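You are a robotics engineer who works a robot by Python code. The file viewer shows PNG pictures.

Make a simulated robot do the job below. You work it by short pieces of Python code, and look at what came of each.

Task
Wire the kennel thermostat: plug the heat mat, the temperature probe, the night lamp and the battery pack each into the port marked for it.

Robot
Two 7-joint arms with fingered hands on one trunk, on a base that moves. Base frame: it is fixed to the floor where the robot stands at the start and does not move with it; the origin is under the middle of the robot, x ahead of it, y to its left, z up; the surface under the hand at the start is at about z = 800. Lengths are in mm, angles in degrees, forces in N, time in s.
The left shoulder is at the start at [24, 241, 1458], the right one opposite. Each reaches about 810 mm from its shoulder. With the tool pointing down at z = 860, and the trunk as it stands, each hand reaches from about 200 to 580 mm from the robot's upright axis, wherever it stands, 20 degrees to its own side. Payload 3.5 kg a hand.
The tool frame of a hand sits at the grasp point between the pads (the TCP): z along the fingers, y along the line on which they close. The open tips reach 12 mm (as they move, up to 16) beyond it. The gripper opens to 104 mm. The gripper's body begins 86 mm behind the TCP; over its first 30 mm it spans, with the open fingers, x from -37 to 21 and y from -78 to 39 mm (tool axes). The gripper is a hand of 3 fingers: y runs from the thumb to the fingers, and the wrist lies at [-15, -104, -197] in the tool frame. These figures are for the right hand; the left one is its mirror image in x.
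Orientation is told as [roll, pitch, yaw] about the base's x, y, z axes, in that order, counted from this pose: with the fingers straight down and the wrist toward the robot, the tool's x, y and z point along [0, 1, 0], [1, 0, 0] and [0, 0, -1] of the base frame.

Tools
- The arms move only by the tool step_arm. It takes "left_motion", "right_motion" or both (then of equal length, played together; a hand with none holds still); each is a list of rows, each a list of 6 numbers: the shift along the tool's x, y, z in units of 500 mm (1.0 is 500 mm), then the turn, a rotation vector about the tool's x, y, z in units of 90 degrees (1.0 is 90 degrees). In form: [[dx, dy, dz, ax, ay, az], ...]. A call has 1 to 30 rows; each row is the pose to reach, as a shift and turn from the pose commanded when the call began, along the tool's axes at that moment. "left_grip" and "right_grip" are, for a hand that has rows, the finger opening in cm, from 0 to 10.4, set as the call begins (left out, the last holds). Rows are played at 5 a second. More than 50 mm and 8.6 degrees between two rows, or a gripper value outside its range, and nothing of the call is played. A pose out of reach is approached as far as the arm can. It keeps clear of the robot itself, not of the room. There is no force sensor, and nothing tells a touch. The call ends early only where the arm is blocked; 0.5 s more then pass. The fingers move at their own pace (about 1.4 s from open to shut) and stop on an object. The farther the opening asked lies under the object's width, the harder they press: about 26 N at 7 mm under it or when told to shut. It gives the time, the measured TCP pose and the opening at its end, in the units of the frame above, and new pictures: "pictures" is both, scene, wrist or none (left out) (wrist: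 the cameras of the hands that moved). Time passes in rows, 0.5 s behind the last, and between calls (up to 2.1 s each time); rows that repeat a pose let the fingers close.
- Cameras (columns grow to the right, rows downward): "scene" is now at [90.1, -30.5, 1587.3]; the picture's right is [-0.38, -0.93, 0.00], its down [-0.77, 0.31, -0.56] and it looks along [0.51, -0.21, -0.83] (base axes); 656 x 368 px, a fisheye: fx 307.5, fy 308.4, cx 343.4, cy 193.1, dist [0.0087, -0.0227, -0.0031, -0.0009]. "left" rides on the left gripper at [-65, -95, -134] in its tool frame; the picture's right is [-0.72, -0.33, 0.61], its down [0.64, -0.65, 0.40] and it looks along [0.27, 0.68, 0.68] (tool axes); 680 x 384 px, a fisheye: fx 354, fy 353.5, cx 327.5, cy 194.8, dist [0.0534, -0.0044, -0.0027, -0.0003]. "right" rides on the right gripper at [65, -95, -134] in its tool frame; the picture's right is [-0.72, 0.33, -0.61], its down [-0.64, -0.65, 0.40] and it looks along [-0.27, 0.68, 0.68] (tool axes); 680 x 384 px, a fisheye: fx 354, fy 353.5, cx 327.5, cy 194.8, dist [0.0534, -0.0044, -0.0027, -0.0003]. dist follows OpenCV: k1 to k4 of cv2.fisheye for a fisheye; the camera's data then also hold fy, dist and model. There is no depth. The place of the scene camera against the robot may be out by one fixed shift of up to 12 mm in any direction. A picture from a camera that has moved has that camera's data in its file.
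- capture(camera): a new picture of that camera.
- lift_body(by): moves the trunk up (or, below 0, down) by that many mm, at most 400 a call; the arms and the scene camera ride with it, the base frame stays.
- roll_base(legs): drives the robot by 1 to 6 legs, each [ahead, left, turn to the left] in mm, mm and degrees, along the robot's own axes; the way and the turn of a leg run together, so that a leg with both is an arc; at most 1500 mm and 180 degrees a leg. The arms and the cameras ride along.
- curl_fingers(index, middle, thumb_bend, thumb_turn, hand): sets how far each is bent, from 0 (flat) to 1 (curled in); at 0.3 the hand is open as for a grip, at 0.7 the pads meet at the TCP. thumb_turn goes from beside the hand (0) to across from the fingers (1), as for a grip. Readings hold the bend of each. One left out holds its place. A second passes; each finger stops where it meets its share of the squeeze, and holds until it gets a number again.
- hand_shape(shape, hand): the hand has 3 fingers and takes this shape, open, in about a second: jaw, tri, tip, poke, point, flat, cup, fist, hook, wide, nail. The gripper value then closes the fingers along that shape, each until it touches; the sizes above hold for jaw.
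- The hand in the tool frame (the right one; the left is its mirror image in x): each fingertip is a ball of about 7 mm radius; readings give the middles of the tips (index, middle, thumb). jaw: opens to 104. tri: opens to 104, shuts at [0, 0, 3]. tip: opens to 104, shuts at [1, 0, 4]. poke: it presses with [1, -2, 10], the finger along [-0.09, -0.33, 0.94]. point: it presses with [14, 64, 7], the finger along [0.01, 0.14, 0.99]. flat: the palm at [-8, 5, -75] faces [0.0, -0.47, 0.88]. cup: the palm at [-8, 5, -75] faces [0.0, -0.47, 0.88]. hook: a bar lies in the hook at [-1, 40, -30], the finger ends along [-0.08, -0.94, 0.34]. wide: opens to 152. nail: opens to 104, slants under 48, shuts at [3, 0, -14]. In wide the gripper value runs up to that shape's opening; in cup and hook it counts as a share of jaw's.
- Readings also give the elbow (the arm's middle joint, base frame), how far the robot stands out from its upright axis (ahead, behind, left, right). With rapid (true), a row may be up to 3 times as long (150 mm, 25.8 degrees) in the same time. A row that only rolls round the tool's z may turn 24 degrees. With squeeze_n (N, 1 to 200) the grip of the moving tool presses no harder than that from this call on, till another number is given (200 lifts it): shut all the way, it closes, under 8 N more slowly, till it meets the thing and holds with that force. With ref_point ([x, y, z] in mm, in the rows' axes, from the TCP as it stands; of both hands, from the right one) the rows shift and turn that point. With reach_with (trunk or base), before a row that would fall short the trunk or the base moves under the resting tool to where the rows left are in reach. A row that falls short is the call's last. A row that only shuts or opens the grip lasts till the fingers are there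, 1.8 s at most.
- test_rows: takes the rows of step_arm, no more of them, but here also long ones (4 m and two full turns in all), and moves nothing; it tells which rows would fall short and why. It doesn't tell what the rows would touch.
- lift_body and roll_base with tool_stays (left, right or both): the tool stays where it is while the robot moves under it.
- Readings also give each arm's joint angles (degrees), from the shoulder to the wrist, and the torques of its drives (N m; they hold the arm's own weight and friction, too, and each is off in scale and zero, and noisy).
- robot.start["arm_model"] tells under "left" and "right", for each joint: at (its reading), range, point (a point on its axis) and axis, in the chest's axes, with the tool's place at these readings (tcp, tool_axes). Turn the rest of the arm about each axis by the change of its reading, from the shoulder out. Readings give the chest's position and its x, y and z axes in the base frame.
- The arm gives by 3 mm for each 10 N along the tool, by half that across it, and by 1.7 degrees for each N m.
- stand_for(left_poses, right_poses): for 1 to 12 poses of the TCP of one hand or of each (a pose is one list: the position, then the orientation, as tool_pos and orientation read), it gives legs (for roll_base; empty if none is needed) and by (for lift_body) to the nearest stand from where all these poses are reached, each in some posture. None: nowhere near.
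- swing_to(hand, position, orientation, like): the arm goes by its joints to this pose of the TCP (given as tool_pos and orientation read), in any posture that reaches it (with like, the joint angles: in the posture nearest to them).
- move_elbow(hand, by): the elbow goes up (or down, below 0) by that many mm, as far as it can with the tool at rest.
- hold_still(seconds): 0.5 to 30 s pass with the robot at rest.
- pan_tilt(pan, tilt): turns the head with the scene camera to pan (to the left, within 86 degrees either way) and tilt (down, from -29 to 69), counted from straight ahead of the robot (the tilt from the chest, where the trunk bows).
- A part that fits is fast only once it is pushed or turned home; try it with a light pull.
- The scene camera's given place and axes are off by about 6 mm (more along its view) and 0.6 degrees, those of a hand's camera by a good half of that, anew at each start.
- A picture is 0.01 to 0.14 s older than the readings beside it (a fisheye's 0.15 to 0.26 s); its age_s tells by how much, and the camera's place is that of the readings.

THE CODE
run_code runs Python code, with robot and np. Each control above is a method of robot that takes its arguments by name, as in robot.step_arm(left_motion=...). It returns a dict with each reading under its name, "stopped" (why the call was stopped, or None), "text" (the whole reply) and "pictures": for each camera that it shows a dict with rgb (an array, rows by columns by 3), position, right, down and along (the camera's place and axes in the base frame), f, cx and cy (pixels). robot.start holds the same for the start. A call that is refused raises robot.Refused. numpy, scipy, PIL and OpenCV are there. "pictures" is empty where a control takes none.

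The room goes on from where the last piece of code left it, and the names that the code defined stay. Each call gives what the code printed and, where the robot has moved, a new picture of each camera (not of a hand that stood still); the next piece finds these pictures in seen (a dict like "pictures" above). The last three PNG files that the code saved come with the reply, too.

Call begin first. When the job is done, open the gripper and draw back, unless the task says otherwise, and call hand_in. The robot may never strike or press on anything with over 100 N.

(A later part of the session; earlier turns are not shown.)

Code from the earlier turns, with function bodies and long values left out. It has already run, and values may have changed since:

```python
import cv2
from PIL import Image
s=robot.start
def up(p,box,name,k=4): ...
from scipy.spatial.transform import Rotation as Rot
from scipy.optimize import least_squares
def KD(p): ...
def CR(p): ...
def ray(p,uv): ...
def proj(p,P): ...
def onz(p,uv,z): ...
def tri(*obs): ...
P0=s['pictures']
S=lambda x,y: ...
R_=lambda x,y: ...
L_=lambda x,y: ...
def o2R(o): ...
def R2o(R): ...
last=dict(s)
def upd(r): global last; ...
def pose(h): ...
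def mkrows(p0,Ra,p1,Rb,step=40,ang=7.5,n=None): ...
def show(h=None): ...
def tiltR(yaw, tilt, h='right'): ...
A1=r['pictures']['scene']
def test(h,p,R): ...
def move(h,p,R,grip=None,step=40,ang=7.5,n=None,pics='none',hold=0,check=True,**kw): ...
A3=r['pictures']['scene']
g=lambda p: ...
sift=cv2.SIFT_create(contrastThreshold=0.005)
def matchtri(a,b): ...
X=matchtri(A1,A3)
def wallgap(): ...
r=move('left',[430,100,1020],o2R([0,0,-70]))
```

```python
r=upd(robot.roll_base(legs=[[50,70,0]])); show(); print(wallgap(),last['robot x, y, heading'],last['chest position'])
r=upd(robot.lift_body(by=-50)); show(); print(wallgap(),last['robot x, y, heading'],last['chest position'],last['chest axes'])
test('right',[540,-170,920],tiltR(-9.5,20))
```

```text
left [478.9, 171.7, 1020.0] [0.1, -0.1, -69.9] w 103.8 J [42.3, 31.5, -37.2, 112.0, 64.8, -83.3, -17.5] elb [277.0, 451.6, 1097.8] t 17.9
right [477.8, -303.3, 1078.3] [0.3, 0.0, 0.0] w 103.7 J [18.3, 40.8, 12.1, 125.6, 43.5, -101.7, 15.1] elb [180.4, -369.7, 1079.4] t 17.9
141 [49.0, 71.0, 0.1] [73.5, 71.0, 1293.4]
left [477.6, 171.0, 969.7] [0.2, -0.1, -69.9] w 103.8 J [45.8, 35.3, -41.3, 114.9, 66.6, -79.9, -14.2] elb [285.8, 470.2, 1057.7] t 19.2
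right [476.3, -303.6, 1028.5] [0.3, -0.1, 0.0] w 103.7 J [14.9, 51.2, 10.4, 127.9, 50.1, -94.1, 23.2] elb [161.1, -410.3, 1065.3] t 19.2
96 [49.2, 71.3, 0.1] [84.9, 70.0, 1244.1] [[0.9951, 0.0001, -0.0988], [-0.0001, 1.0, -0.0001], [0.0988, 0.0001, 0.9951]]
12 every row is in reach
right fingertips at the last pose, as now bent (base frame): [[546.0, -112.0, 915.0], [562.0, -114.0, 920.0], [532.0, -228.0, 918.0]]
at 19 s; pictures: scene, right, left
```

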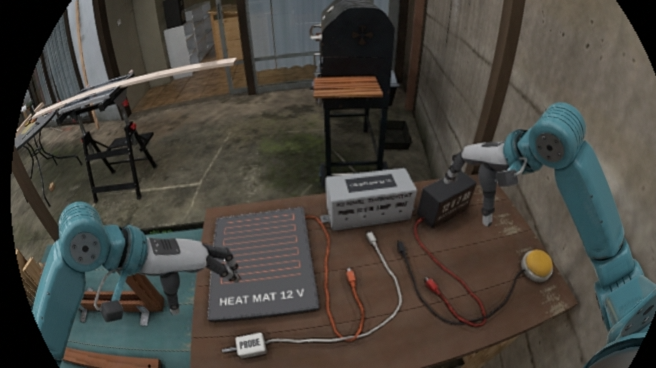

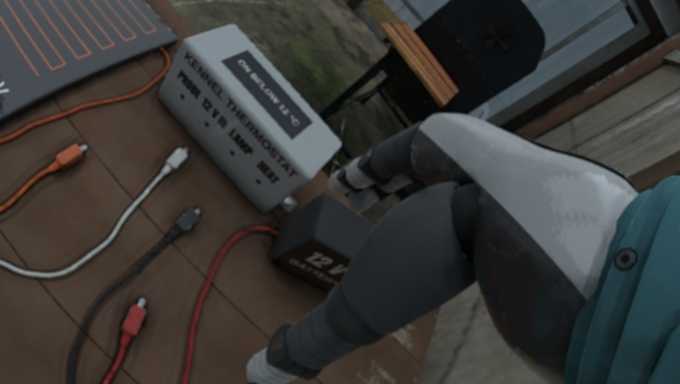

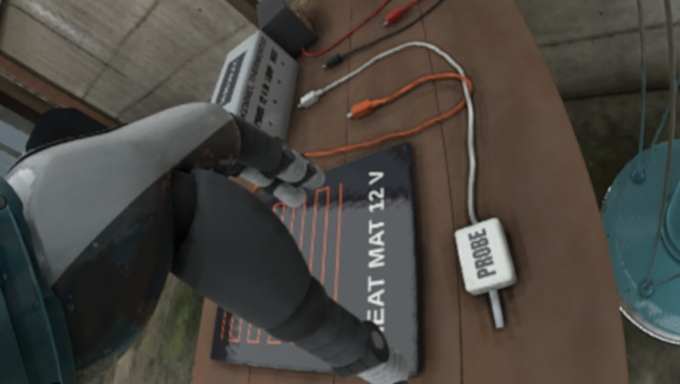

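```python
CAM={'right':np.array([65,-95,-134.]),'left':np.array([-65,-95,-134.])}
def crop(p,P,half=40,k=8,marks=()):
    c=proj(p,P) if len(P)==3 else np.array(P,float)
    x0,y0=int(round(c[0]))-half,int(round(c[1]))-half
    im=Image.fromarray(p['rgb']).crop((x0,y0,x0+2*half,y0+2*half)).resize((2*half*k,2*half*k),Image.BICUBIC)
    a=np.array(im)
    for m in marks:
        q=proj(p,m); cv2.drawMarker(a,(int((q[0]-x0+.5)*k),int((q[1]-y0+.5)*k)),(0,255,0),cv2.MARKER_CROSS,10,1)
    return a,(x0,y0,k)
def virt(p,P,halfmm=30,n=600,upv=(0,0,1),gain=1.0):
    # virtual pinhole view centred on P, with 'upv' up; returns image and map from its pixels to source pixels
    o=np.array(p['position'],float); z=np.array(P,float)-o; D=np.linalg.norm(z); z/=D
    x=np.cross(z,upv); x/=np.linalg.norm(x); y=np.cross(z,x)
    t=(np.arange(n)-n/2)*2*halfmm/n
    G=np.array(P,float)+t[None,:,None]*x+t[:,None,None]*y
    m=proj(p,G).astype(np.float32)
    a=cv2.remap(p['rgb'],m[...,0],m[...,1],cv2.INTER_CUBIC)
    a=np.clip(a.astype(float)*gain,0,255).astype(np.uint8)
    return a,(lambda u,v:(p,m[int(round(v)),int(round(u))].astype(float)))
def save(name,*ims): Image.fromarray(np.hstack(ims)).save(name)
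r=move('right',[590,-290,900],o2R([0,-30,-5]),grip=3)
show('right'); print(wallgap())
V1=robot.capture(camera='right')['pictures']['right']
print(V1['position'])
save('a.png',virt(V1,[658,-213,860],120,1200,gain=1.5)[0])
```

```text
right [590.4, -290.7, 899.2] [0.1, -30.1, -4.8] w 33.3 J [3.9, 27.1, 1.5, 107.5, 11.1, -39.0, 18.1] elb [125.3, -308.0, 974.5] t 20.6
178
[ 448.4 -211.   967.7]
at 21 s; pictures: scene, right, a.png
```

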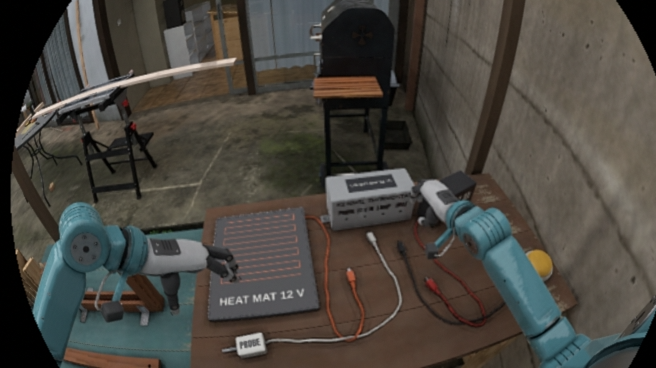

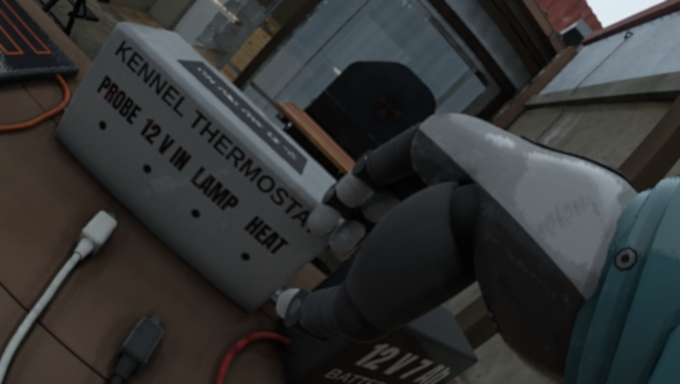

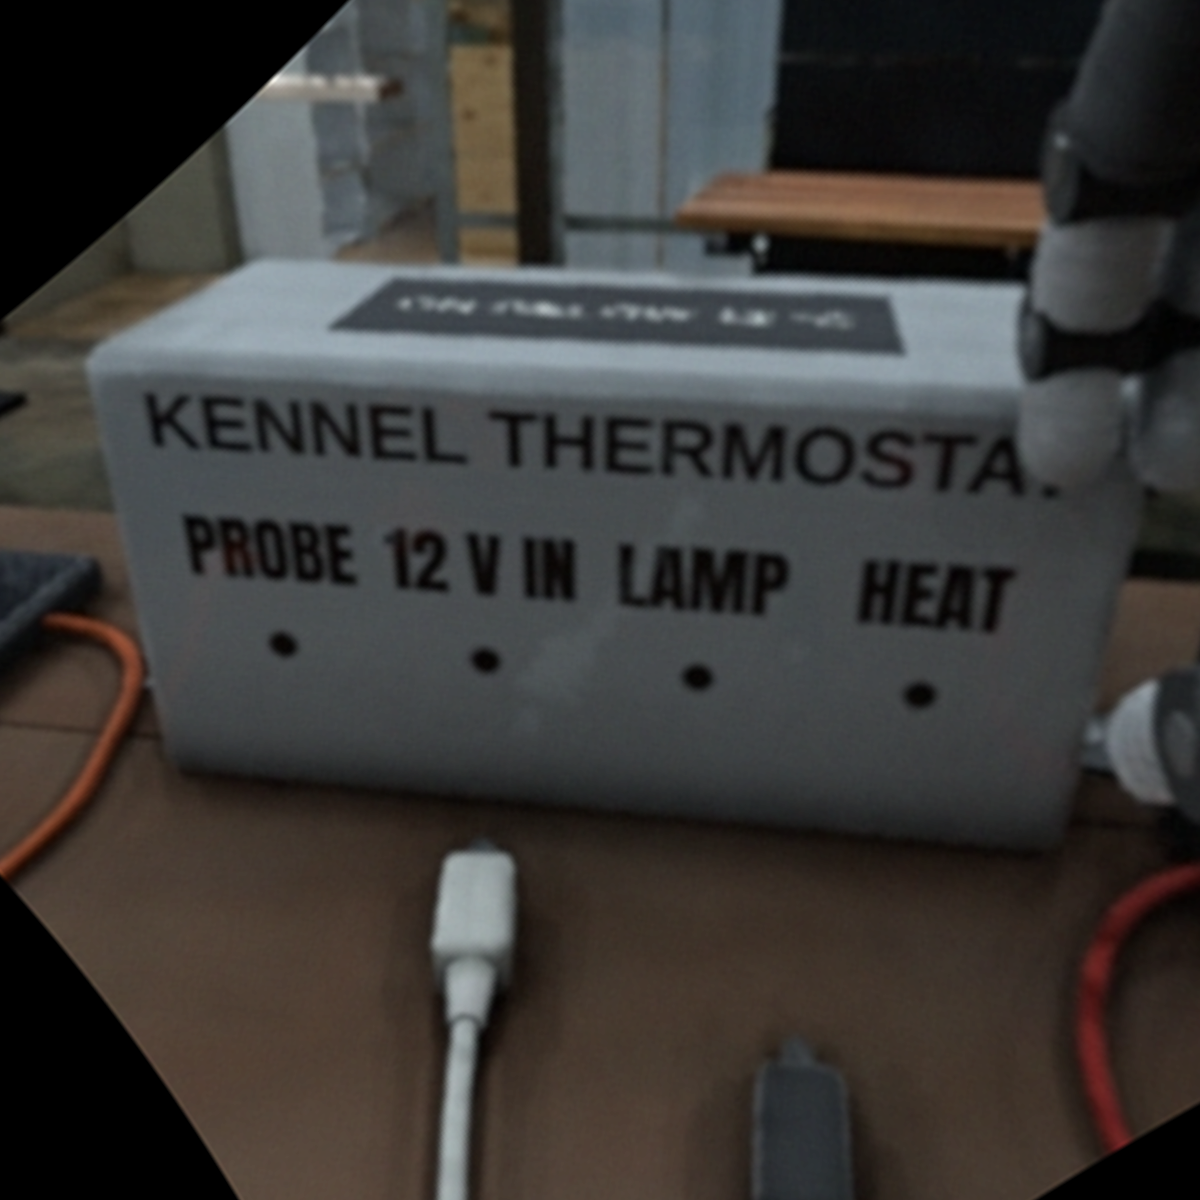

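```python
VIEWS=[]
def snap(h,keep=True):
    r=upd(robot.capture(camera=h)); p=r['pictures'][h]; p['h']=h
    if h!='scene': p['tp'],p['tR']=pose(h)
    if keep: VIEWS.append(p)
    return p
snap('right')
for p,R in [([590,-260,930],o2R([0,-10,10])),([610,-230,930],o2R([-10,-10,45])),([600,-220,900],tiltR(-9.5,20)),([600,-170,880],tiltR(-9.5,20))]:
    r=move('right',p,R,hold=2)
    if r is None or r['stopped']: break
    show('right'); print(wallgap()); snap('right')
    if wallgap()<50: break
Image.fromarray(np.vstack([np.hstack([v['rgb'] for v in VIEWS[1:3]]),np.hstack([v['rgb'] for v in VIEWS[3:5]])])).save('a.png')
```

```text
right [590.4, -259.8, 929.3] [-0.2, -9.7, 9.9] w 30.1 J [22.3, 40.7, -10.3, 105.0, 38.1, -64.5, 9.0] elb [199.3, -362.2, 1024.2] t 22.0
155
right [611.5, -229.7, 932.4] [-10.0, -10.2, 44.9] w 30.1 J [32.8, 43.8, -19.9, 93.2, 64.0, -58.8, -32.6] elb [231.1, -371.9, 1054.5] t 23.4
158
right [598.2, -219.4, 898.9] [-20.1, -0.2, 80.8] w 30.1 J [39.7, 42.7, -27.8, 83.0, 78.3, -67.9, -75.8] elb [254.2, -365.4, 1066.6] t 24.9
173
right [597.9, -169.8, 880.8] [-19.8, 0.4, 80.1] w 30.1 J [39.4, 38.0, -31.6, 85.3, 71.4, -65.0, -69.2] elb [260.3, -342.0, 1051.6] t 25.9
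197
at 26 s; pictures: scene, right, a.png
```

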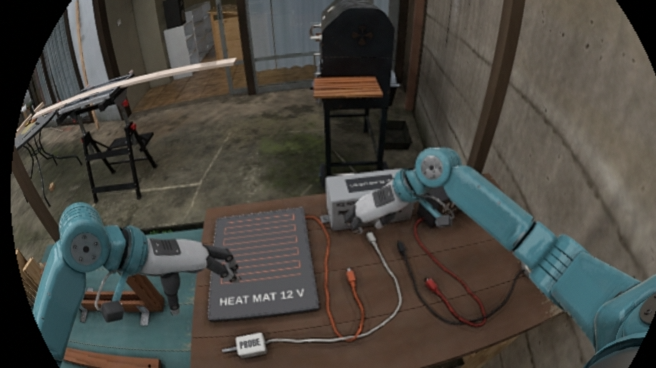

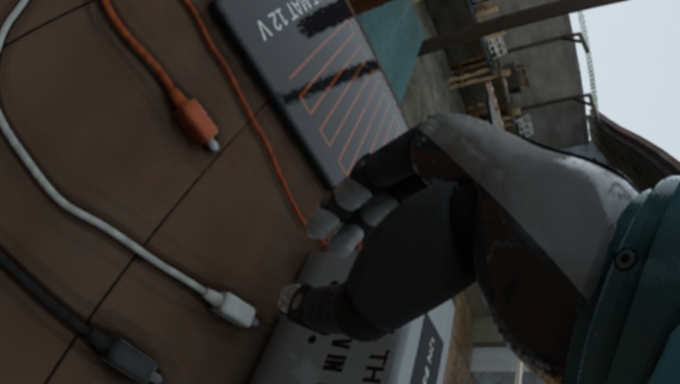

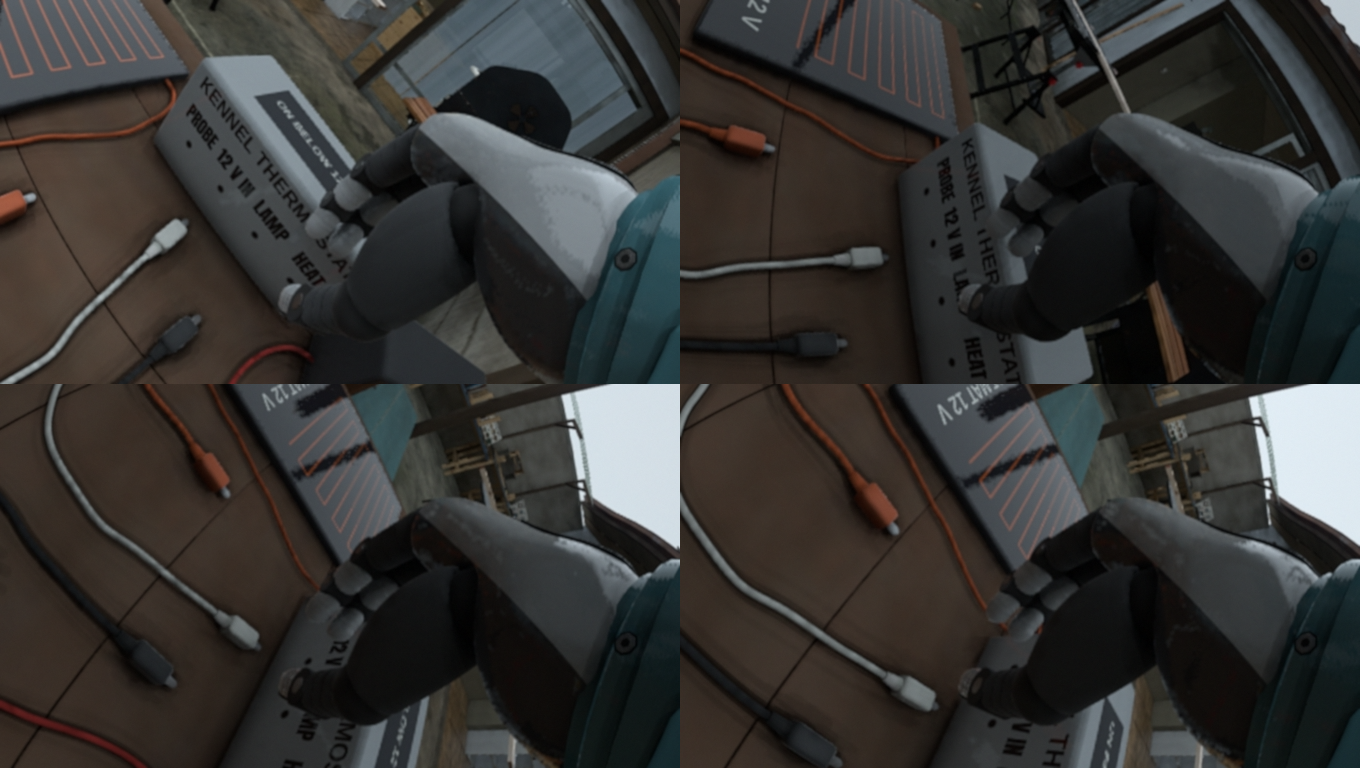

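```python
HOLE={'probe':np.array([670.25,-145.73,849.]),'v12':np.array([662.21,-190.35,849.4]),'lamp':np.array([654.6,-235.4,849.4]),'heat':np.array([647.3,-280.1,849.3])}
yawF=-9.7
def axes(yaw): 
    a=np.radians(yaw); return np.array([np.cos(a),np.sin(a),0]),np.array([-np.sin(a),np.cos(a),0]),np.array([0,0,1.])
def rect(p,P,ex,ey,half=10,res=0.1):
    t=np.arange(-half,half+1e-6,res); G=P+t[None,:,None]*ex+t[:,None,None]*ey
    m=proj(p,G).astype(np.float32)
    return cv2.remap(p['rgb'].astype(np.float32),m[...,0],m[...,1],cv2.INTER_CUBIC),G
def findhole(p,P,half=9):
    U,L,Z=axes(yawF)
    q=proj(p,P)
    if not(8<q[0]<p['rgb'].shape[1]-8 and 8<q[1]<p['rgb'].shape[0]-8): return None
    a,G=rect(p,P,-L,-Z,half); gr=a.mean(2)
    b=cv2.GaussianBlur(gr,(0,0),12); n=len(b); b2=b.copy(); yy,xx=np.mgrid[:n,:n]
    b2[np.hypot(xx-n/2,yy-n/2)>(half-3)*10]=999
    iy,ix=np.unravel_index(b2.argmin(),b.shape); C=G[iy,ix]
    for it in range(3):
        a,G=rect(p,C,-L,-Z,7); gr=a.mean(2); n=len(gr); yy,xx=np.mgrid[:n,:n]; rr=np.hypot(xx-n//2,yy-n//2)*0.1
        ring=(rr>5)&(rr<6.5); A=np.c_[np.ones(ring.sum()),xx[ring],yy[ring]]; c=np.linalg.lstsq(A,gr[ring],rcond=None)[0]; bg=c[0]+c[1]*xx+c[2]*yy
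        d=1-gr/bg; mx=d[rr<1.5].mean(); w=np.clip(d/mx-0.25,0,0.5)*(rr<5)
        C=(G*w[...,None]).sum((0,1))/w.sum()
    q=dict(uv=proj(p,C),C=C,contrast=mx,ringsd=np.std(d[ring]),dia=2*np.sqrt((w>0.25).sum()*0.01/np.pi))
    return q
OBS=[]
for i,p in enumerate(VIEWS):
    for k,P in HOLE.items():
        q=findhole(p,P)
        if q:
            ok=q['contrast']>0.45 and q['ringsd']<0.07
            print(i,k,q['uv'],q['C']-P,round(q['contrast'],2),round(q['ringsd'],3),round(q['dia'],1),ok)
            if ok: OBS.append((i,k,q['uv']))
for k in HOLE:
    o=[(VIEWS[i],uv) for i,kk,uv in OBS if kk==k]
    if len(o)>1: print(k,*tri(*o))
save('a.png',*[virt(VIEWS[i],P,30,500,gain=1.6)[0] for i,P in ((4,[532,-105,818]),(3,[532,-105,818]),(2,[532,-105,818]))])
save('b.png',*[virt(VIEWS[i],P,30,500,gain=1.6)[0] for i,P in ((4,[618,-190,818]),(3,[566,-245,818]),(2,[618,-190,818]))])
```

```text
0 probe [102.19 124.99] [ 0.15  0.9  -5.77] 0.89 0.012 5.7 True
0 v12 [146.66 168.44] [ 0.23  1.37 -5.79] 0.91 0.01 5.7 True
0 lamp [195.11 213.04] [ 0.44  2.58 -5.74] 0.91 0.009 5.7 True
0 heat [244.96 256.24] [ 0.61  3.55 -5.7 ] 0.9 0.012 5.7 True
1 probe [188.43 143.83] [ 0.17  0.99 -8.46] 0.84 0.012 5.8 True
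1 v12 [220.03 188.4 ] [ 0.07  0.4  -7.95] 0.84 0.011 5.7 True
1 lamp [254.23 234.55] [ 0.12  0.7  -7.55] 0.85 0.012 5.6 True
1 heat [289.81 280.59] [ 0.1   0.61 -7.38] 0.88 0.207 6.3 False
2 probe [261.99 181.32] [0.16 0.92 8.66] 0.34 0.345 7.3 False
2 v12 [271.16 235.29] [-0.19 -1.11 10.71] 0.88 0.266 6.6 False
2 lamp [261.06 300.53] [-0.06 -0.37 -9.63] 0.91 0.015 5.9 True
2 heat [271.37 361.85] [-0.12 -0.71 -9.15] 0.91 0.015 5.9 True
3 probe [343.7  227.03] [0.78 4.58 3.8 ] 0.31 0.412 7.6 False
3 v12 [330.21 277.23] [-0.39 -2.27 10.81] 0.83 0.267 6.4 False
3 lamp [299.53 320.42] [1.11 6.51 0.38] 0.69 1.186 7.4 False
4 probe [344.6  292.23] [-1.14 -6.65  2.  ] 0.39 0.18 7.1 False
4 v12 [325.49 331.33] [ 1.11  6.52 -1.43] 0.36 0.229 7.5 False
probe [ 664.24 -146.76  846.68] [array([0.1, 0.1]), array([-0.1, -0.1])]
v12 [ 657.29 -190.04  846.59] [array([0.6, 0.5]), array([-0.5, -0.5])]
lamp [ 651.68 -234.32  844.59] [array([1.3, 2.8]), array([-0.4,  0.2]), array([ 1.1, -2.7])]
heat [ 645.8  -278.29  843.52] [array([1.6, 3.3]), array([ 0.9, -3.3])]
at 26 s; pictures: a.png, b.png
```

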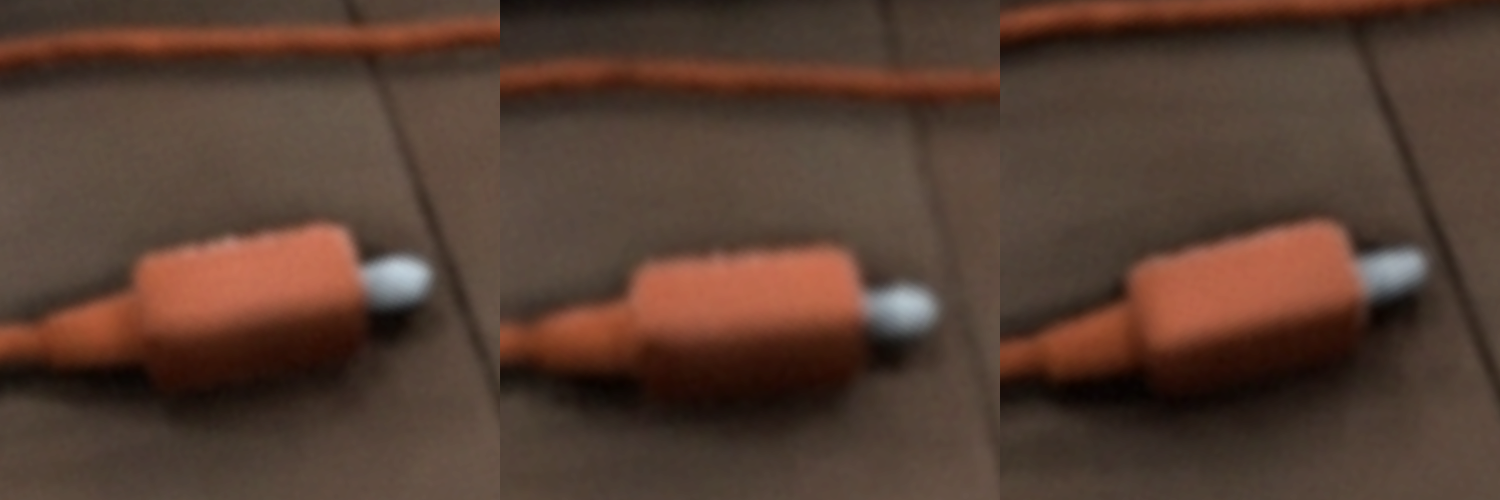

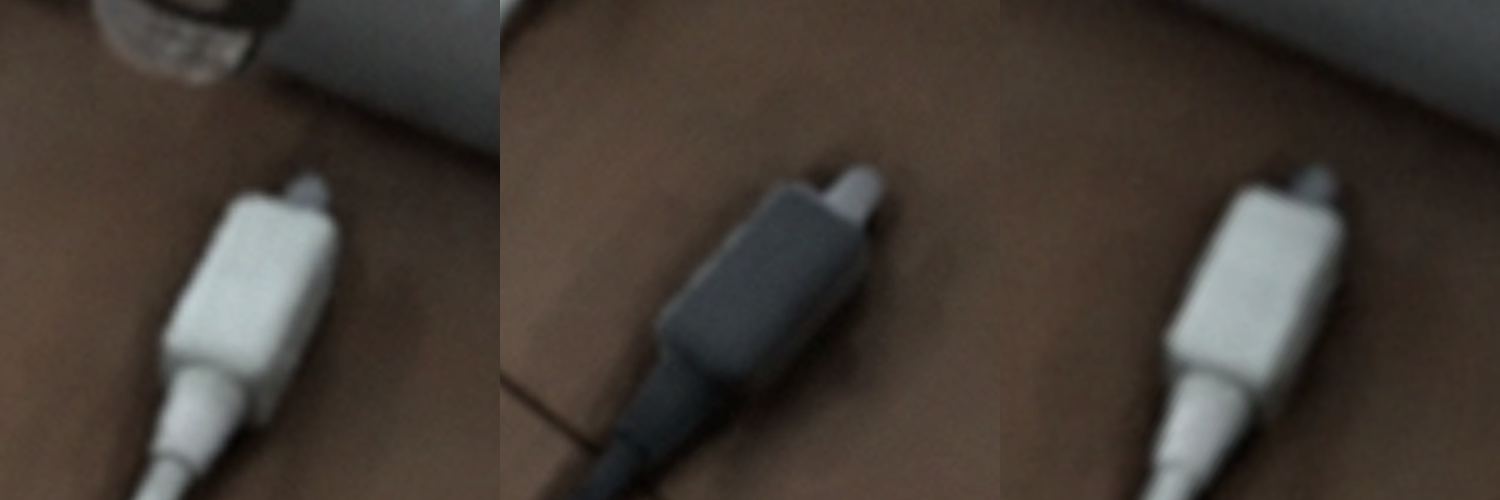

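```python
AM=s['arm_model']
def fk(h,q,full=False):
    m=AM[h]; R=np.eye(3); t=np.zeros(3); pts=[]
    for i in range(7):
        a=np.array(m['axis'][i]); a=a/np.linalg.norm(a); c=np.array(m['point'][i]); pts.append(R@c+t)
        Ri=Rot.from_rotvec(a*np.radians(q[i]-m['at'][i])).as_matrix()
        t=t+R@(c-Ri@c); R=R@Ri
    C=np.array(last['chest axes']).T; o=np.array(last['chest position'])
    P=C@(R@np.array(m['tcp'])+t)+o; RR=C@R@np.array(m['tool_axes']).T
    if full: return P,RR,np.array([C@x+o for x in pts])
    return P,RR
def ik(h,P,R,q0=None):
    q0=np.array(last[h+'_joint angles'] if q0 is None else q0,float); rg=np.array(AM[h]['range'])
    lo,hi=rg[:,0]+4,rg[:,1]-4; lo[3]=15
    def f(q):
        p,r=fk(h,q); return np.r_[p-P,3*Rot.from_matrix(r@R.T).as_rotvec(degrees=True),0.01*(q-q0)]
    z=least_squares(f,np.clip(q0,lo+.1,hi-.1),bounds=(lo,hi),max_nfev=40)
    return z.x,np.linalg.norm(z.fun[:6])
for h in ('left','right'): print(fk(h,last[h+'_joint angles'])[0],last[h+'_tool_pos'])
CAX={}
for h in ('left','right'):
    p=P0[h]; CAX[h]=o2R(s[h+'_orientation']).T@CR(p); print(h,CAX[h].T, o2R(s[h+'_orientation']).T@(p['position']-s[h+'_tool_pos']))
for p in VIEWS: print(p['tR'].T@(p['position']-p['tp']), Rot.from_matrix(CAX['right'].T@p['tR'].T@CR(p)).as_rotvec(degrees=True),p['age_s'])
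def lookpose(h,C,T,uv,roll):
    pp=dict(P0[h]); pp.update(right=[1,0,0],down=[0,1,0],along=[0,0,1]); dt=CAX[h]@ray(pp,uv)[1]
    d=np.array(T,float)-C; d/=np.linalg.norm(d)
    def fr(a,b): x=b-a*(a@b); x/=np.linalg.norm(x); return np.c_[a,x,np.cross(a,x)]
    # roll 0: the fingers' side of the picture is straight up
    Ft=fr(dt,-CAM[h]*0+np.array([0,1.,0])); Fw=fr(d,np.array([0,0,1.]))
    R=Rot.from_rotvec(d*np.radians(roll)).as_matrix()@Fw@Ft.T
    return C-R@CAM[h],R
U,L,Z=axes(yawF)
T=HOLE['heat']
for az,el,D in [(50,25,230),(80,30,230),(65,25,230)]:
    C=T+D*(np.cos(np.radians(el))*(-U*np.cos(np.radians(az))+L*np.sin(np.radians(az)))+Z*np.sin(np.radians(el)))
    for uv in [(480,150),(480,270)]:
      for roll in (-30,0,30):
        P,R=lookpose('left',C,T,uv,roll); q,e=ik('left',P,R)
        print(az,el,uv,roll,'C',C.round(),'P',P.round(),R2o(R).round(),'wrist',(P+R@[15,-104,-197]).round(),'err',round(e,1))
```

```text
[479.09 169.94 969.94] [479.4, 170.5, 968.4]
[ 599.09 -169.82  881.45] [597.9, -169.8, 880.8]
left [[-0.72 -0.32  0.61]
 [ 0.64 -0.65  0.4 ]
 [ 0.27  0.68  0.68]] [ -65.8   -96.69 -133.79]
right [[-0.72  0.33 -0.61]
 [-0.64 -0.65  0.4 ]
 [-0.27  0.68  0.68]] [  64.84  -94.11 -135.  ]
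[  67.77  -93.84 -133.45] [-0.05 -0.01  0.19] 0.2
[  65.39  -94.47 -133.65] [-0.05 -0.    0.11] 0.196
[  65.72  -95.81 -132.68] [-0.2   0.09  0.04] 0.207
[  63.58  -94.78 -134.26] [-0.13 -0.09  0.09] 0.202
[  63.73  -95.21 -133.31] [-0.01  0.04  0.07] 0.198
50 25 (480, 150) -30 C [ 542. -100.  947.] P [ 673. -169.  850.] [-21. -24. -33.] wrist [577.  -7. 971.] err 47.0
50 25 (480, 150) 0 C [ 542. -100.  947.] P [ 688. -181.  890.] [  9. -31. -60.] wrist [ 579.  -26. 1006.] err 46.9
50 25 (480, 150) 30 C [ 542. -100.  947.] P [ 683. -205.  928.] [ 39. -24. -87.] wrist [ 562.  -50. 1033.] err 44.7
50 25 (480, 270) -30 C [ 542. -100.  947.] P [ 677. -197.  886.] [-39. -36. -24.] wrist [578.  -4. 940.] err 56.2
50 25 (480, 270) 0 C [ 542. -100.  947.] P [ 672. -216.  915.] [ -5. -45. -60.] wrist [592. -17. 980.] err 56.8
50 25 (480, 270) 30 C [ 542. -100.  947.] P [ 653. -238.  935.] [ 30. -36. -95.] wrist [ 586.  -41. 1017.] err 55.1
80 30 (480, 150) -30 C [646. -81. 964.] P [ 726. -197.  858.] [-18. -20. -64.] wrist [723. -20. 994.] err 124.4
80 30 (480, 150) 0 C [646. -81. 964.] P [ 732. -219.  896.] [  9. -26. -90.] wrist [ 715.  -40. 1028.] err 122.7
80 30 (480, 150) 30 C [646. -81. 964.] P [ 716. -240.  931.] [  36.  -20. -116.] wrist [ 689.  -55. 1054.] err 110.1
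80 30 (480, 270) -30 C [646. -81. 964.] P [ 715. -226.  891.] [-35. -32. -56.] wrist [725. -15. 964.] err 128.1
80 30 (480, 270) 0 C [646. -81. 964.] P [ 701. -243.  919.] [ -5. -40. -90.] wrist [ 731.  -37. 1002.] err 127.1
80 30 (480, 270) 30 C [646. -81. 964.] P [ 673. -253.  937.] [  26.  -32. -123.] wrist [ 714.  -58. 1037.] err 116.3
65 25 (480, 150) -30 C [592. -79. 947.] P [ 701. -179.  850.] [-21. -24. -48.] wrist [650.   2. 971.] err 84.4
65 25 (480, 150) 0 C [592. -79. 947.] P [ 713. -195.  890.] [  9. -31. -75.] wrist [ 647.  -16. 1006.] err 81.9
65 25 (480, 150) 30 C [592. -79. 947.] P [ 701. -217.  928.] [  39.  -24. -102.] wrist [ 624.  -36. 1033.] err 71.9
65 25 (480, 270) -30 C [592. -79. 947.] P [ 698. -207.  886.] [-39. -36. -39.] wrist [651.   4. 940.] err 90.9
65 25 (480, 270) 0 C [592. -79. 947.] P [ 688. -224.  915.] [ -5. -45. -75.] wrist [662. -12. 980.] err 89.6
65 25 (480, 270) 30 C [592. -79. 947.] P [ 663. -240.  935.] [  30.  -36. -110.] wrist [ 650.  -33. 1017.] err 81.4
at 26 s; pictures: none, as the robot has not moved
```

```python
def mirR(yaw,tilt,roll=0):
    return Rot.from_euler('z',yaw,degrees=True).as_matrix()@Rot.from_euler('x',roll,degrees=True).as_matrix()@Rot.from_euler('y',-tilt,degrees=True).as_matrix()@o2R([0,0,-90])
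q=np.array([10,25,0,105,0,-70,110.])
for tilt in (30,40,50):
  for n,P,yw in [('orange',[528,-105,812],-3),('white',[612,-190,812],-3),('black',[560,-245,812],-5),('red',[440,-262,812],15),('heat',[620,-275,845],-9.7),('probe',[645,-141,845],-9.7)]:
    qq,e=ik('right',np.array(P),mirR(yw,tilt),q); pts=fk('right',qq,True)[2]
    print(tilt,n,qq.round(),round(e,1),'elbow',pts[3].round(),'wrist',pts[5].round())
r=upd(robot.hand_shape(shape='tip',hand='right')); print(last['right_fingertips'],last['right_bend'],last['right_grip_width'])
r=move('left',[430,280,1040],o2R([0,0,-50]),grip=3); show('left')
```

```text
30 orange [ 16.  -2. -32.  90. -43. -99. 127.] 0.0 elbow [ 186. -143.  951.] wrist [422.   5. 975.]
30 white [ 28.   4. -23.  77. -34. -88. 123.] 0.0 elbow [ 244. -179.  973.] wrist [506. -80. 975.]
30 black [ 17.  11. -19.  92. -32. -90. 120.] 0.0 elbow [ 192. -217.  956.] wrist [ 458. -131.  975.]
30 red [-13.  24. -12. 122. -24. -77. 111.] 0.0 elbow [  44. -290.  970.] wrist [ 305. -190.  975.]
30 heat [ 31.  10. -17.  79. -29. -91. 120.] 0.0 elbow [ 256. -217.  983.] wrist [ 528. -153. 1008.]
30 probe [ 44.   1. -37.  62. -24. -98. 137.] 0.0 elbow [ 309. -156. 1018.] wrist [ 553.  -19. 1008.]
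40 orange [ 12.  -1. -33.  92. -50. -92. 136.] 0.0 elbow [ 162. -147.  945.] wrist [395.   7. 953.]
40 white [ 23.   4. -24.  80. -40. -81. 132.] 0.0 elbow [ 219. -181.  962.] wrist [479. -78. 953.]
40 black [ 12.  10. -19.  94. -38. -82. 129.] 0.0 elbow [ 165. -216.  949.] wrist [ 431. -129.  953.]
40 red [-19.  21.  -9. 121. -30. -62. 118.] 0.0 elbow [  12. -276.  974.] wrist [ 279. -197.  953.]
40 heat [ 25.  10. -17.  83. -35. -84. 128.] 0.0 elbow [ 230. -217.  970.] wrist [ 501. -149.  986.]
40 probe [ 35.  -4. -27.  67. -42. -90. 138.] 0.0 elbow [ 274. -136.  993.] wrist [526. -15. 986.]
50 orange [  9.   0. -36.  90. -57. -86. 147.] 0.0 elbow [ 146. -155.  942.] wrist [373.   8. 927.]
50 white [ 19.   5. -25.  80. -48. -74. 143.] 0.0 elbow [ 200. -185.  955.] wrist [457. -77. 927.]
50 black [  8.  11. -19.  93. -46. -74. 140.] 0.0 elbow [ 144. -216.  945.] wrist [ 409. -127.  927.]
50 red [-24.  19.  -7. 117. -39. -49. 130.] 0.0 elbow [ -10. -266.  979.] wrist [ 258. -203.  927.]
50 heat [ 21.  10. -18.  84. -42. -76. 138.] 0.0 elbow [ 209. -216.  961.] wrist [ 479. -145.  960.]
50 probe [ 31.  -3. -30.  68. -49. -85. 148.] 0.0 elbow [ 257. -140.  982.] wrist [504. -11. 960.]
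[[1.0, 56.1, 3.9], [-8.5, -2.8, -44.4], [0.4, -59.4, 2.5]] [0.32, 0.91, 0.33, 0.97] 95.4
left [430.7, 279.5, 1041.0] [0.2, -0.2, -50.2] w 35.1 J [37.2, 58.7, -21.9, 135.0, 75.2, -80.7, 5.9] elb [214.0, 561.4, 1111.1] t 28.2
at 28 s; pictures: scene, right, left
```

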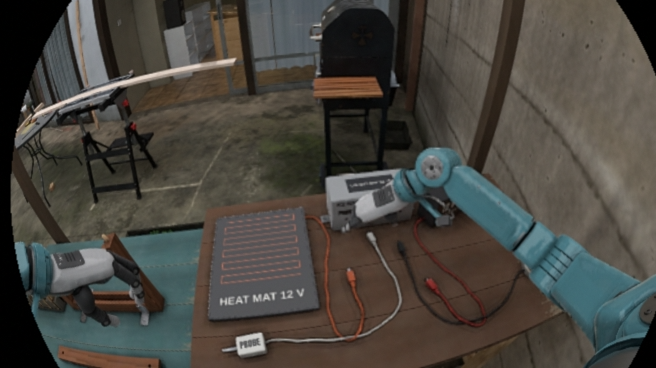

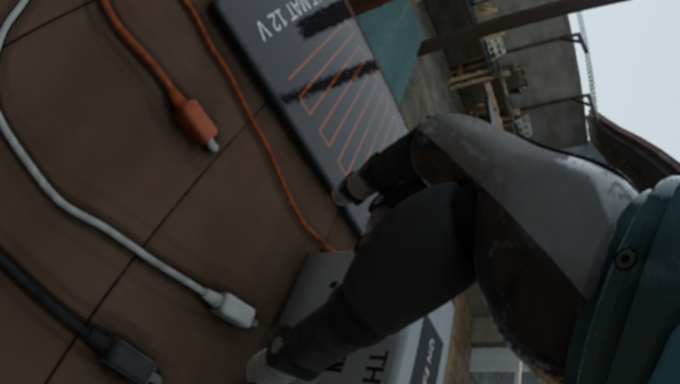

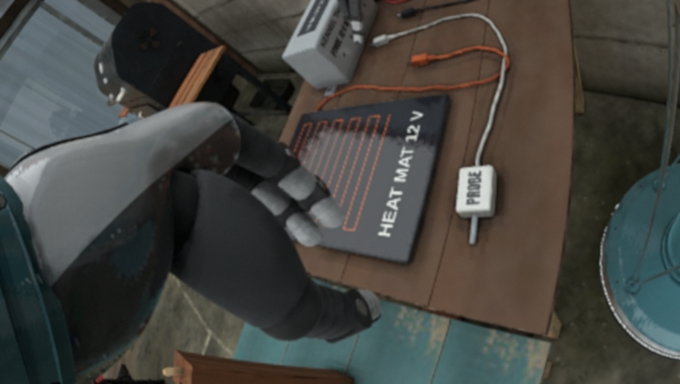

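```python
seq=[([560,-200,940],o2R([-15,-10,50])),([560,-240,930],o2R([0,-25,15])),([560,-290,920],o2R([10,-25,-20])),([580,-270,920],o2R([25,-15,-55])),([570,-250,910],mirR(10,40)),([580,-240,880],mirR(-9.7,40))]
for p,R in seq:
    r=move('right',p,R,hold=2,grip=2.6)
    if r is None or r['stopped']: break
    show('right'); print(wallgap()); snap('right')
    if wallgap()<50: break
def sheet(vs,name,c=2):
    ims=[v['rgb'] for v in vs]
    while len(ims)%c: ims.append(ims[0]*0)
    Image.fromarray(np.vstack([np.hstack(ims[i:i+c]) for i in range(0,len(ims),c)])).save(name)
sheet(VIEWS[5:],'a.png'); print(last['right_fingertips'])
```

```text
right [561.7, -201.0, 939.3] [-15.2, -10.2, 50.1] w 24.7 J [23.3, 47.4, -17.7, 109.6, 58.6, -57.6, -27.6] elb [194.5, -387.2, 1051.7] t 30.1
130
right [561.8, -238.7, 930.9] [0.2, -25.2, 15.0] w 24.6 J [3.9, 37.2, 0.3, 114.6, 39.4, -45.5, 0.1] elb [128.0, -354.7, 999.8] t 31.6
136
right [558.6, -290.6, 919.3] [9.6, -24.7, -19.8] w 24.6 J [2.4, 16.1, 10.6, 117.5, 8.3, -54.5, 20.2] elb [118.8, -259.0, 951.0] t 33.1
221
right [578.8, -270.1, 922.1] [25.0, -15.0, -55.1] w 24.6 J [11.1, 5.3, 3.1, 114.3, -21.5, -69.3, 57.3] elb [159.2, -202.2, 945.0] t 34.6
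289
right [570.5, -249.2, 908.5] [40.1, 0.0, -80.0] w 24.6 J [10.5, 6.5, -4.7, 113.5, -28.7, -78.8, 96.1] elb [161.5, -200.0, 943.4] t 36.1
291
right [580.7, -239.5, 878.9] [40.4, 0.0, -99.7] w 24.6 J [18.8, 4.8, -15.4, 98.0, -41.9, -91.0, 121.0] elb [198.5, -191.1, 955.7] t 37.2
314
[[-0.3, 18.5, 4.4], [-8.8, -3.9, -47.1], [0.2, -20.6, 3.0]]
at 37 s; pictures: scene, right, left, a.png
```

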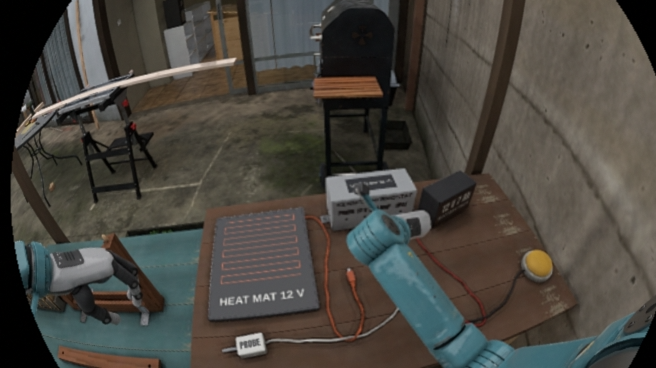

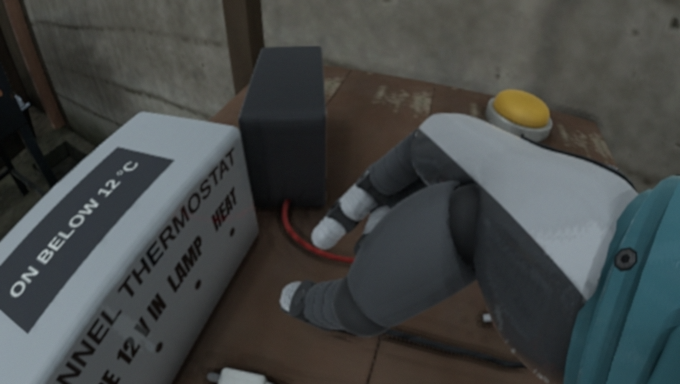

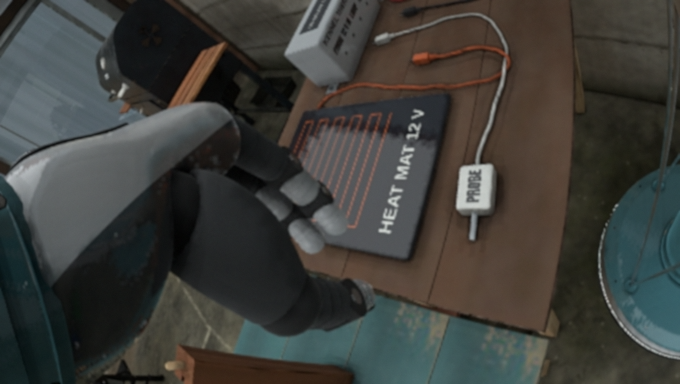

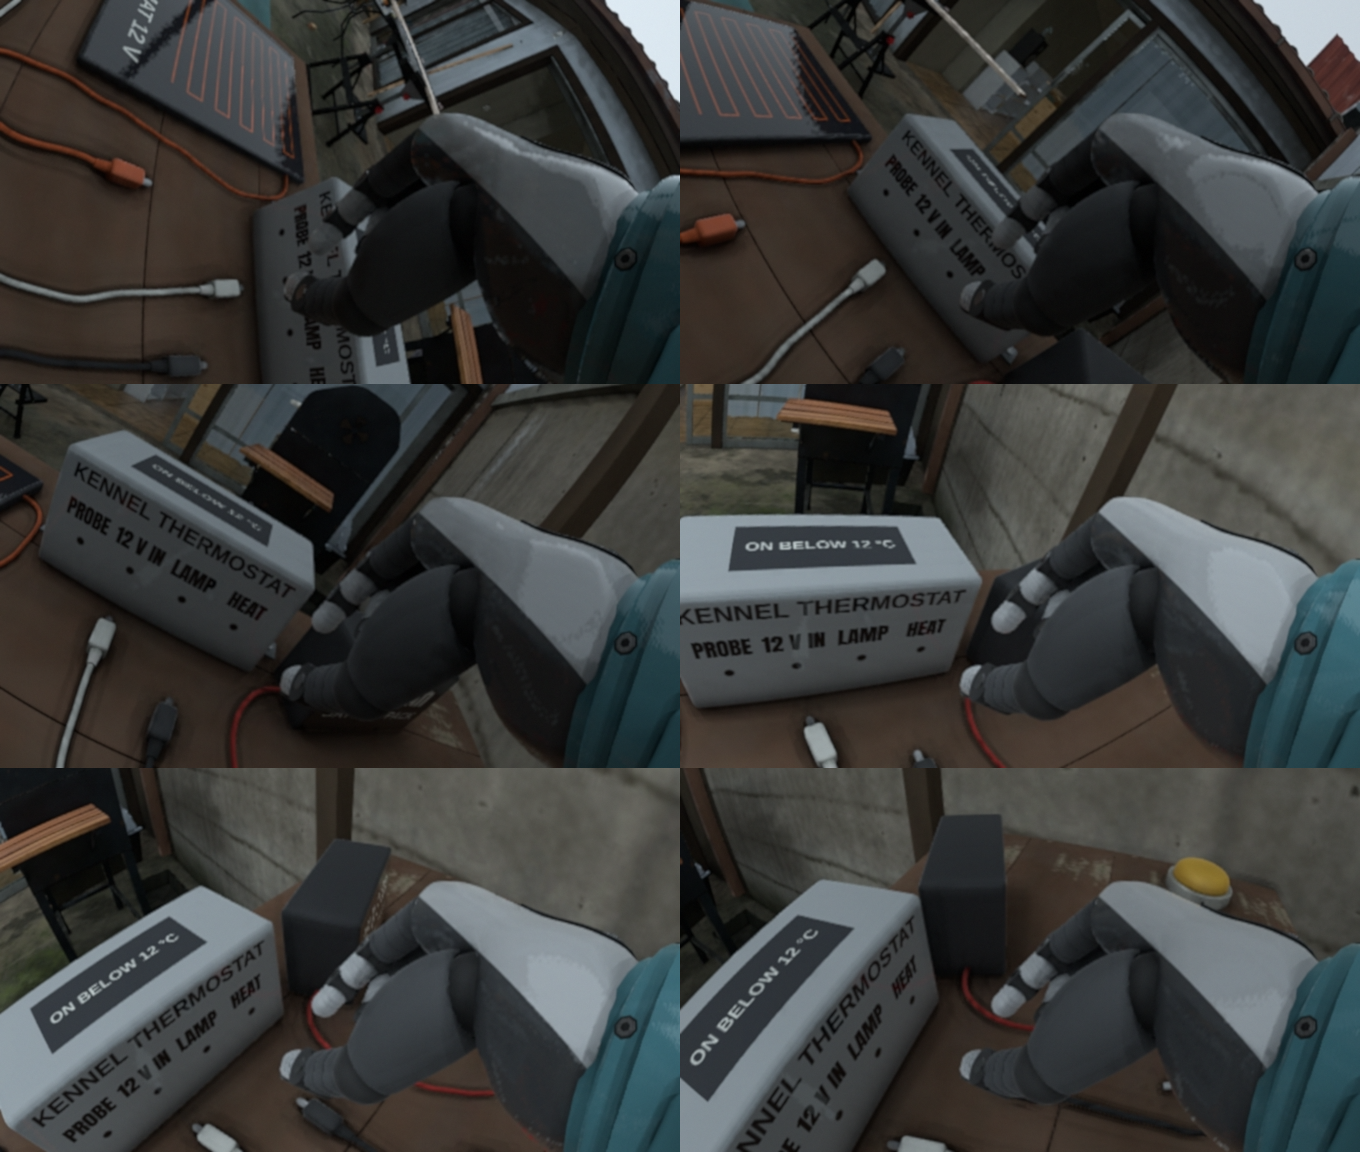

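```python
guess={0:dict(probe=(102,125),v12=(147,168),lamp=(195,213),heat=(245,256)),
1:dict(probe=(188,144),v12=(220,188),lamp=(254,234)),
2:dict(probe=(246,191),v12=(253,243),lamp=(261,300),heat=(271,362)),
3:dict(lamp=(285,330)),4:dict(v12=(311,338)),
5:dict(probe=(282,232),lamp=(290,332)),
6:dict(probe=(205,192),v12=(236,232),lamp=(269,274)),
7:dict(probe=(80,156),v12=(130,186),lamp=(181,215),heat=(233,243)),
8:dict(probe=(49,289),v12=(116,281),lamp=(181,273),heat=(240,265)),
9:dict(probe=(107,366),v12=(159,322),lamp=(206,281),heat=(251,243)),
10:dict(v12=(159,346),lamp=(198,284),heat=(232,231))}
def onface(p,uv,P=None):
    o,d=ray(p,uv); P=HOLE['lamp'] if P is None else P; U=axes(yawF)[0]; return o+d*((P-o)@U)/(d@U)
OBS=[]
for i,gs in guess.items():
    for k,uv in gs.items():
        q=findhole(VIEWS[i],onface(VIEWS[i],uv),half=5)
        ok=q['contrast']>0.45 and q['ringsd']<0.09
        if not ok: print('bad',i,k,q)
        else: OBS.append((i,k,q['uv']))
def corr(p,x,e=None):
    q=dict(p); C=CR(p); pos=np.array(p['position'])+C@x[:3]; C=C@Rot.from_rotvec(np.radians(x[3:6])).as_matrix()
    if e is not None: pos=pos+e[:3]; C=Rot.from_rotvec(np.radians(e[3:6])).as_matrix()@C
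    q.update(position=pos,right=C[:,0],down=C[:,1],along=C[:,2]); return q
names=['probe','v12','lamp','heat']
def holes(y): 
    U,L,Z=axes(y[3]); return {k:y[:3]+L*y[4]*(1.5-j) for j,k in enumerate(names)}
def res(x,sp=0.5,sa=0.1):
    H=holes(x[6:11]); E=x[11:].reshape(-1,6); cs=[corr(p,x[:6],E[i]) for i,p in enumerate(VIEWS[:len(E)])]
    r=[(proj(cs[i],H[k])-uv)/0.2 for i,k,uv in OBS]
    return np.r_[np.ravel(r),x[:3]/3,x[3:6]/0.4,(E[:,:3]/sp).ravel(),(E[:,3:]/sa).ravel()]
x0=np.r_[np.zeros(6),655,-212,845,-9.7,45,np.zeros(6*len(VIEWS))]
for sp,sa in ((0.01,0.002),(0.7,0.1)):
    z=least_squares(res,x0,args=(sp,sa)); x=z.x
    print(x[:11],'rms px',0.2*np.sqrt(np.mean(z.fun[:2*len(OBS)]**2))); print(x[11:].reshape(-1,6))
    print('sd',np.sqrt(np.diag(np.linalg.inv(z.jac.T@z.jac)))[:11])
```

```text
bad 4 v12 {'uv': array([311.5 , 339.11]), 'C': array([ 662.3 , -190.36,  839.34]), 'contrast': np.float64(0.8936548592289435), 'ringsd': np.float64(0.12479948654682325), 'dia': np.float64(5.828381512352649)}
[   4.38   -0.2     0.75    0.33   -0.64   -0.61  656.33 -212.83  845.36   -8.06   44.67] rms px 0.8951025261053934
[[-0.01 -0.02 -0.02 -0.    0.   -0.  ]
 [-0.01 -0.   -0.01 -0.    0.   -0.  ]
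 [ 0.    0.01  0.01  0.   -0.    0.  ]
 [ 0.    0.    0.    0.   -0.    0.  ]
 [ 0.   -0.    0.    0.   -0.   -0.  ]
 [-0.   -0.   -0.   -0.    0.   -0.  ]
 [ 0.   -0.01  0.   -0.   -0.   -0.  ]
 [ 0.01  0.01  0.01  0.   -0.    0.  ]
 [ 0.01  0.01  0.01  0.   -0.    0.  ]
 [-0.01  0.   -0.01  0.    0.   -0.  ]
 [ 0.01 -0.01  0.01 -0.   -0.   -0.  ]]
sd [0.35 0.37 0.27 0.07 0.08 0.05 0.17 0.07 0.26 0.09 0.06]
[   2.89    0.34   -0.51    0.27   -0.18   -0.18  658.45 -213.1   843.57   -8.67   45.25] rms px 0.09850634100134047
[[-2.81 -0.91  0.44 -0.08  0.1  -0.01]
 [-0.09  0.03 -0.4  -0.02  0.04  0.02]
 [ 0.7   0.44 -0.05  0.09 -0.05 -0.07]
 [ 0.22  0.42  0.4   0.03 -0.04  0.02]
 [-0.    0.   -0.   -0.    0.    0.  ]
 [ 0.09  0.29 -0.46  0.03  0.03 -0.01]
 [ 0.4  -0.44 -0.32 -0.03  0.   -0.06]
 [ 0.25  0.52  0.22 -0.03 -0.02  0.08]
 [ 0.47  0.25  0.41 -0.01 -0.05  0.07]
 [ 0.01 -0.15 -0.21  0.04  0.   -0.02]
 [ 0.76 -0.44 -0.03 -0.   -0.05 -0.01]]
sd [1.24 1.24 1.76 0.2  0.23 0.15 1.42 0.46 2.07 0.29 0.41]
at 37 s; pictures: none, as the robot has not moved
```

```python
XC={'right':x[:6].copy()}; FACE=x[6:11].copy(); FACE[4]=45; yawF=FACE[3]; HOLE=holes(FACE)
CV=[corr(p,x[:6],x[11:].reshape(-1,6)[i]) for i,p in enumerate(VIEWS)]
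def F2W(a,F=None):
    F=FACE if F is None else F; U,L,Z=axes(F[3]); return F[:3]+np.asarray(a,float)@np.array([U,L,Z])
def W2F(P):
    U,L,Z=axes(FACE[3]); return (np.asarray(P,float)-FACE[:3])@np.array([U,L,Z]).T
def facepic(p,res=0.25):
    l=np.arange(110,-110,-res); zz=np.arange(70,-45,-res); G=np.stack([0*l[None]+0*zz[:,None],l[None]+0*zz[:,None],zz[:,None]+0*l[None]],-1)
    m=proj(p,F2W(G)).astype(np.float32); return cv2.remap(p['rgb'],m[...,0],m[...,1],cv2.INTER_CUBIC)
Image.fromarray(np.vstack([np.hstack([facepic(CV[a]),facepic(CV[b])]) for a,b in ((7,8),(9,10))])).save('a.png')
# lid label corners
for c in ([(7,(150,72)),(8,(54,144)),(9,(31,214))],[(7,(271,137)),(8,(228,143)),(9,(184,148)),(10,(128,147))],[(7,(271,162)),(8,(234,179)),(9,(207,174)),(10,(173,160))],[(7,(131,83)),(8,(48,187)),(9,(54,273)),(10,(27,332))]):
    X,e=tri(*[(CV[i],uv) for i,uv in c]); print(W2F(X),e)
```

```text
[70.59 56.54 66.66] [array([ 9.6, -3.2]), array([ 4.1, -5.7]), array([-1.4, 20.5])]
[ 46.8  -56.44  74.1 ] [array([3. , 1.5]), array([-4.3,  2.9]), array([-6. ,  1.3]), array([ 5.2, -5.8])]
[ 21.55 -59.67  63.89] [array([-3.2,  0.8]), array([ 2. , -0.4]), array([-0.7, -1.3]), array([ 0.1, -1.1])]
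[24.38 57.6  62.56] [array([1.9, 0.2]), array([ 2.4, -2.2]), array([-1.8,  8.5]), array([-1.1, -3.9])]
at 37 s; pictures: a.png
```

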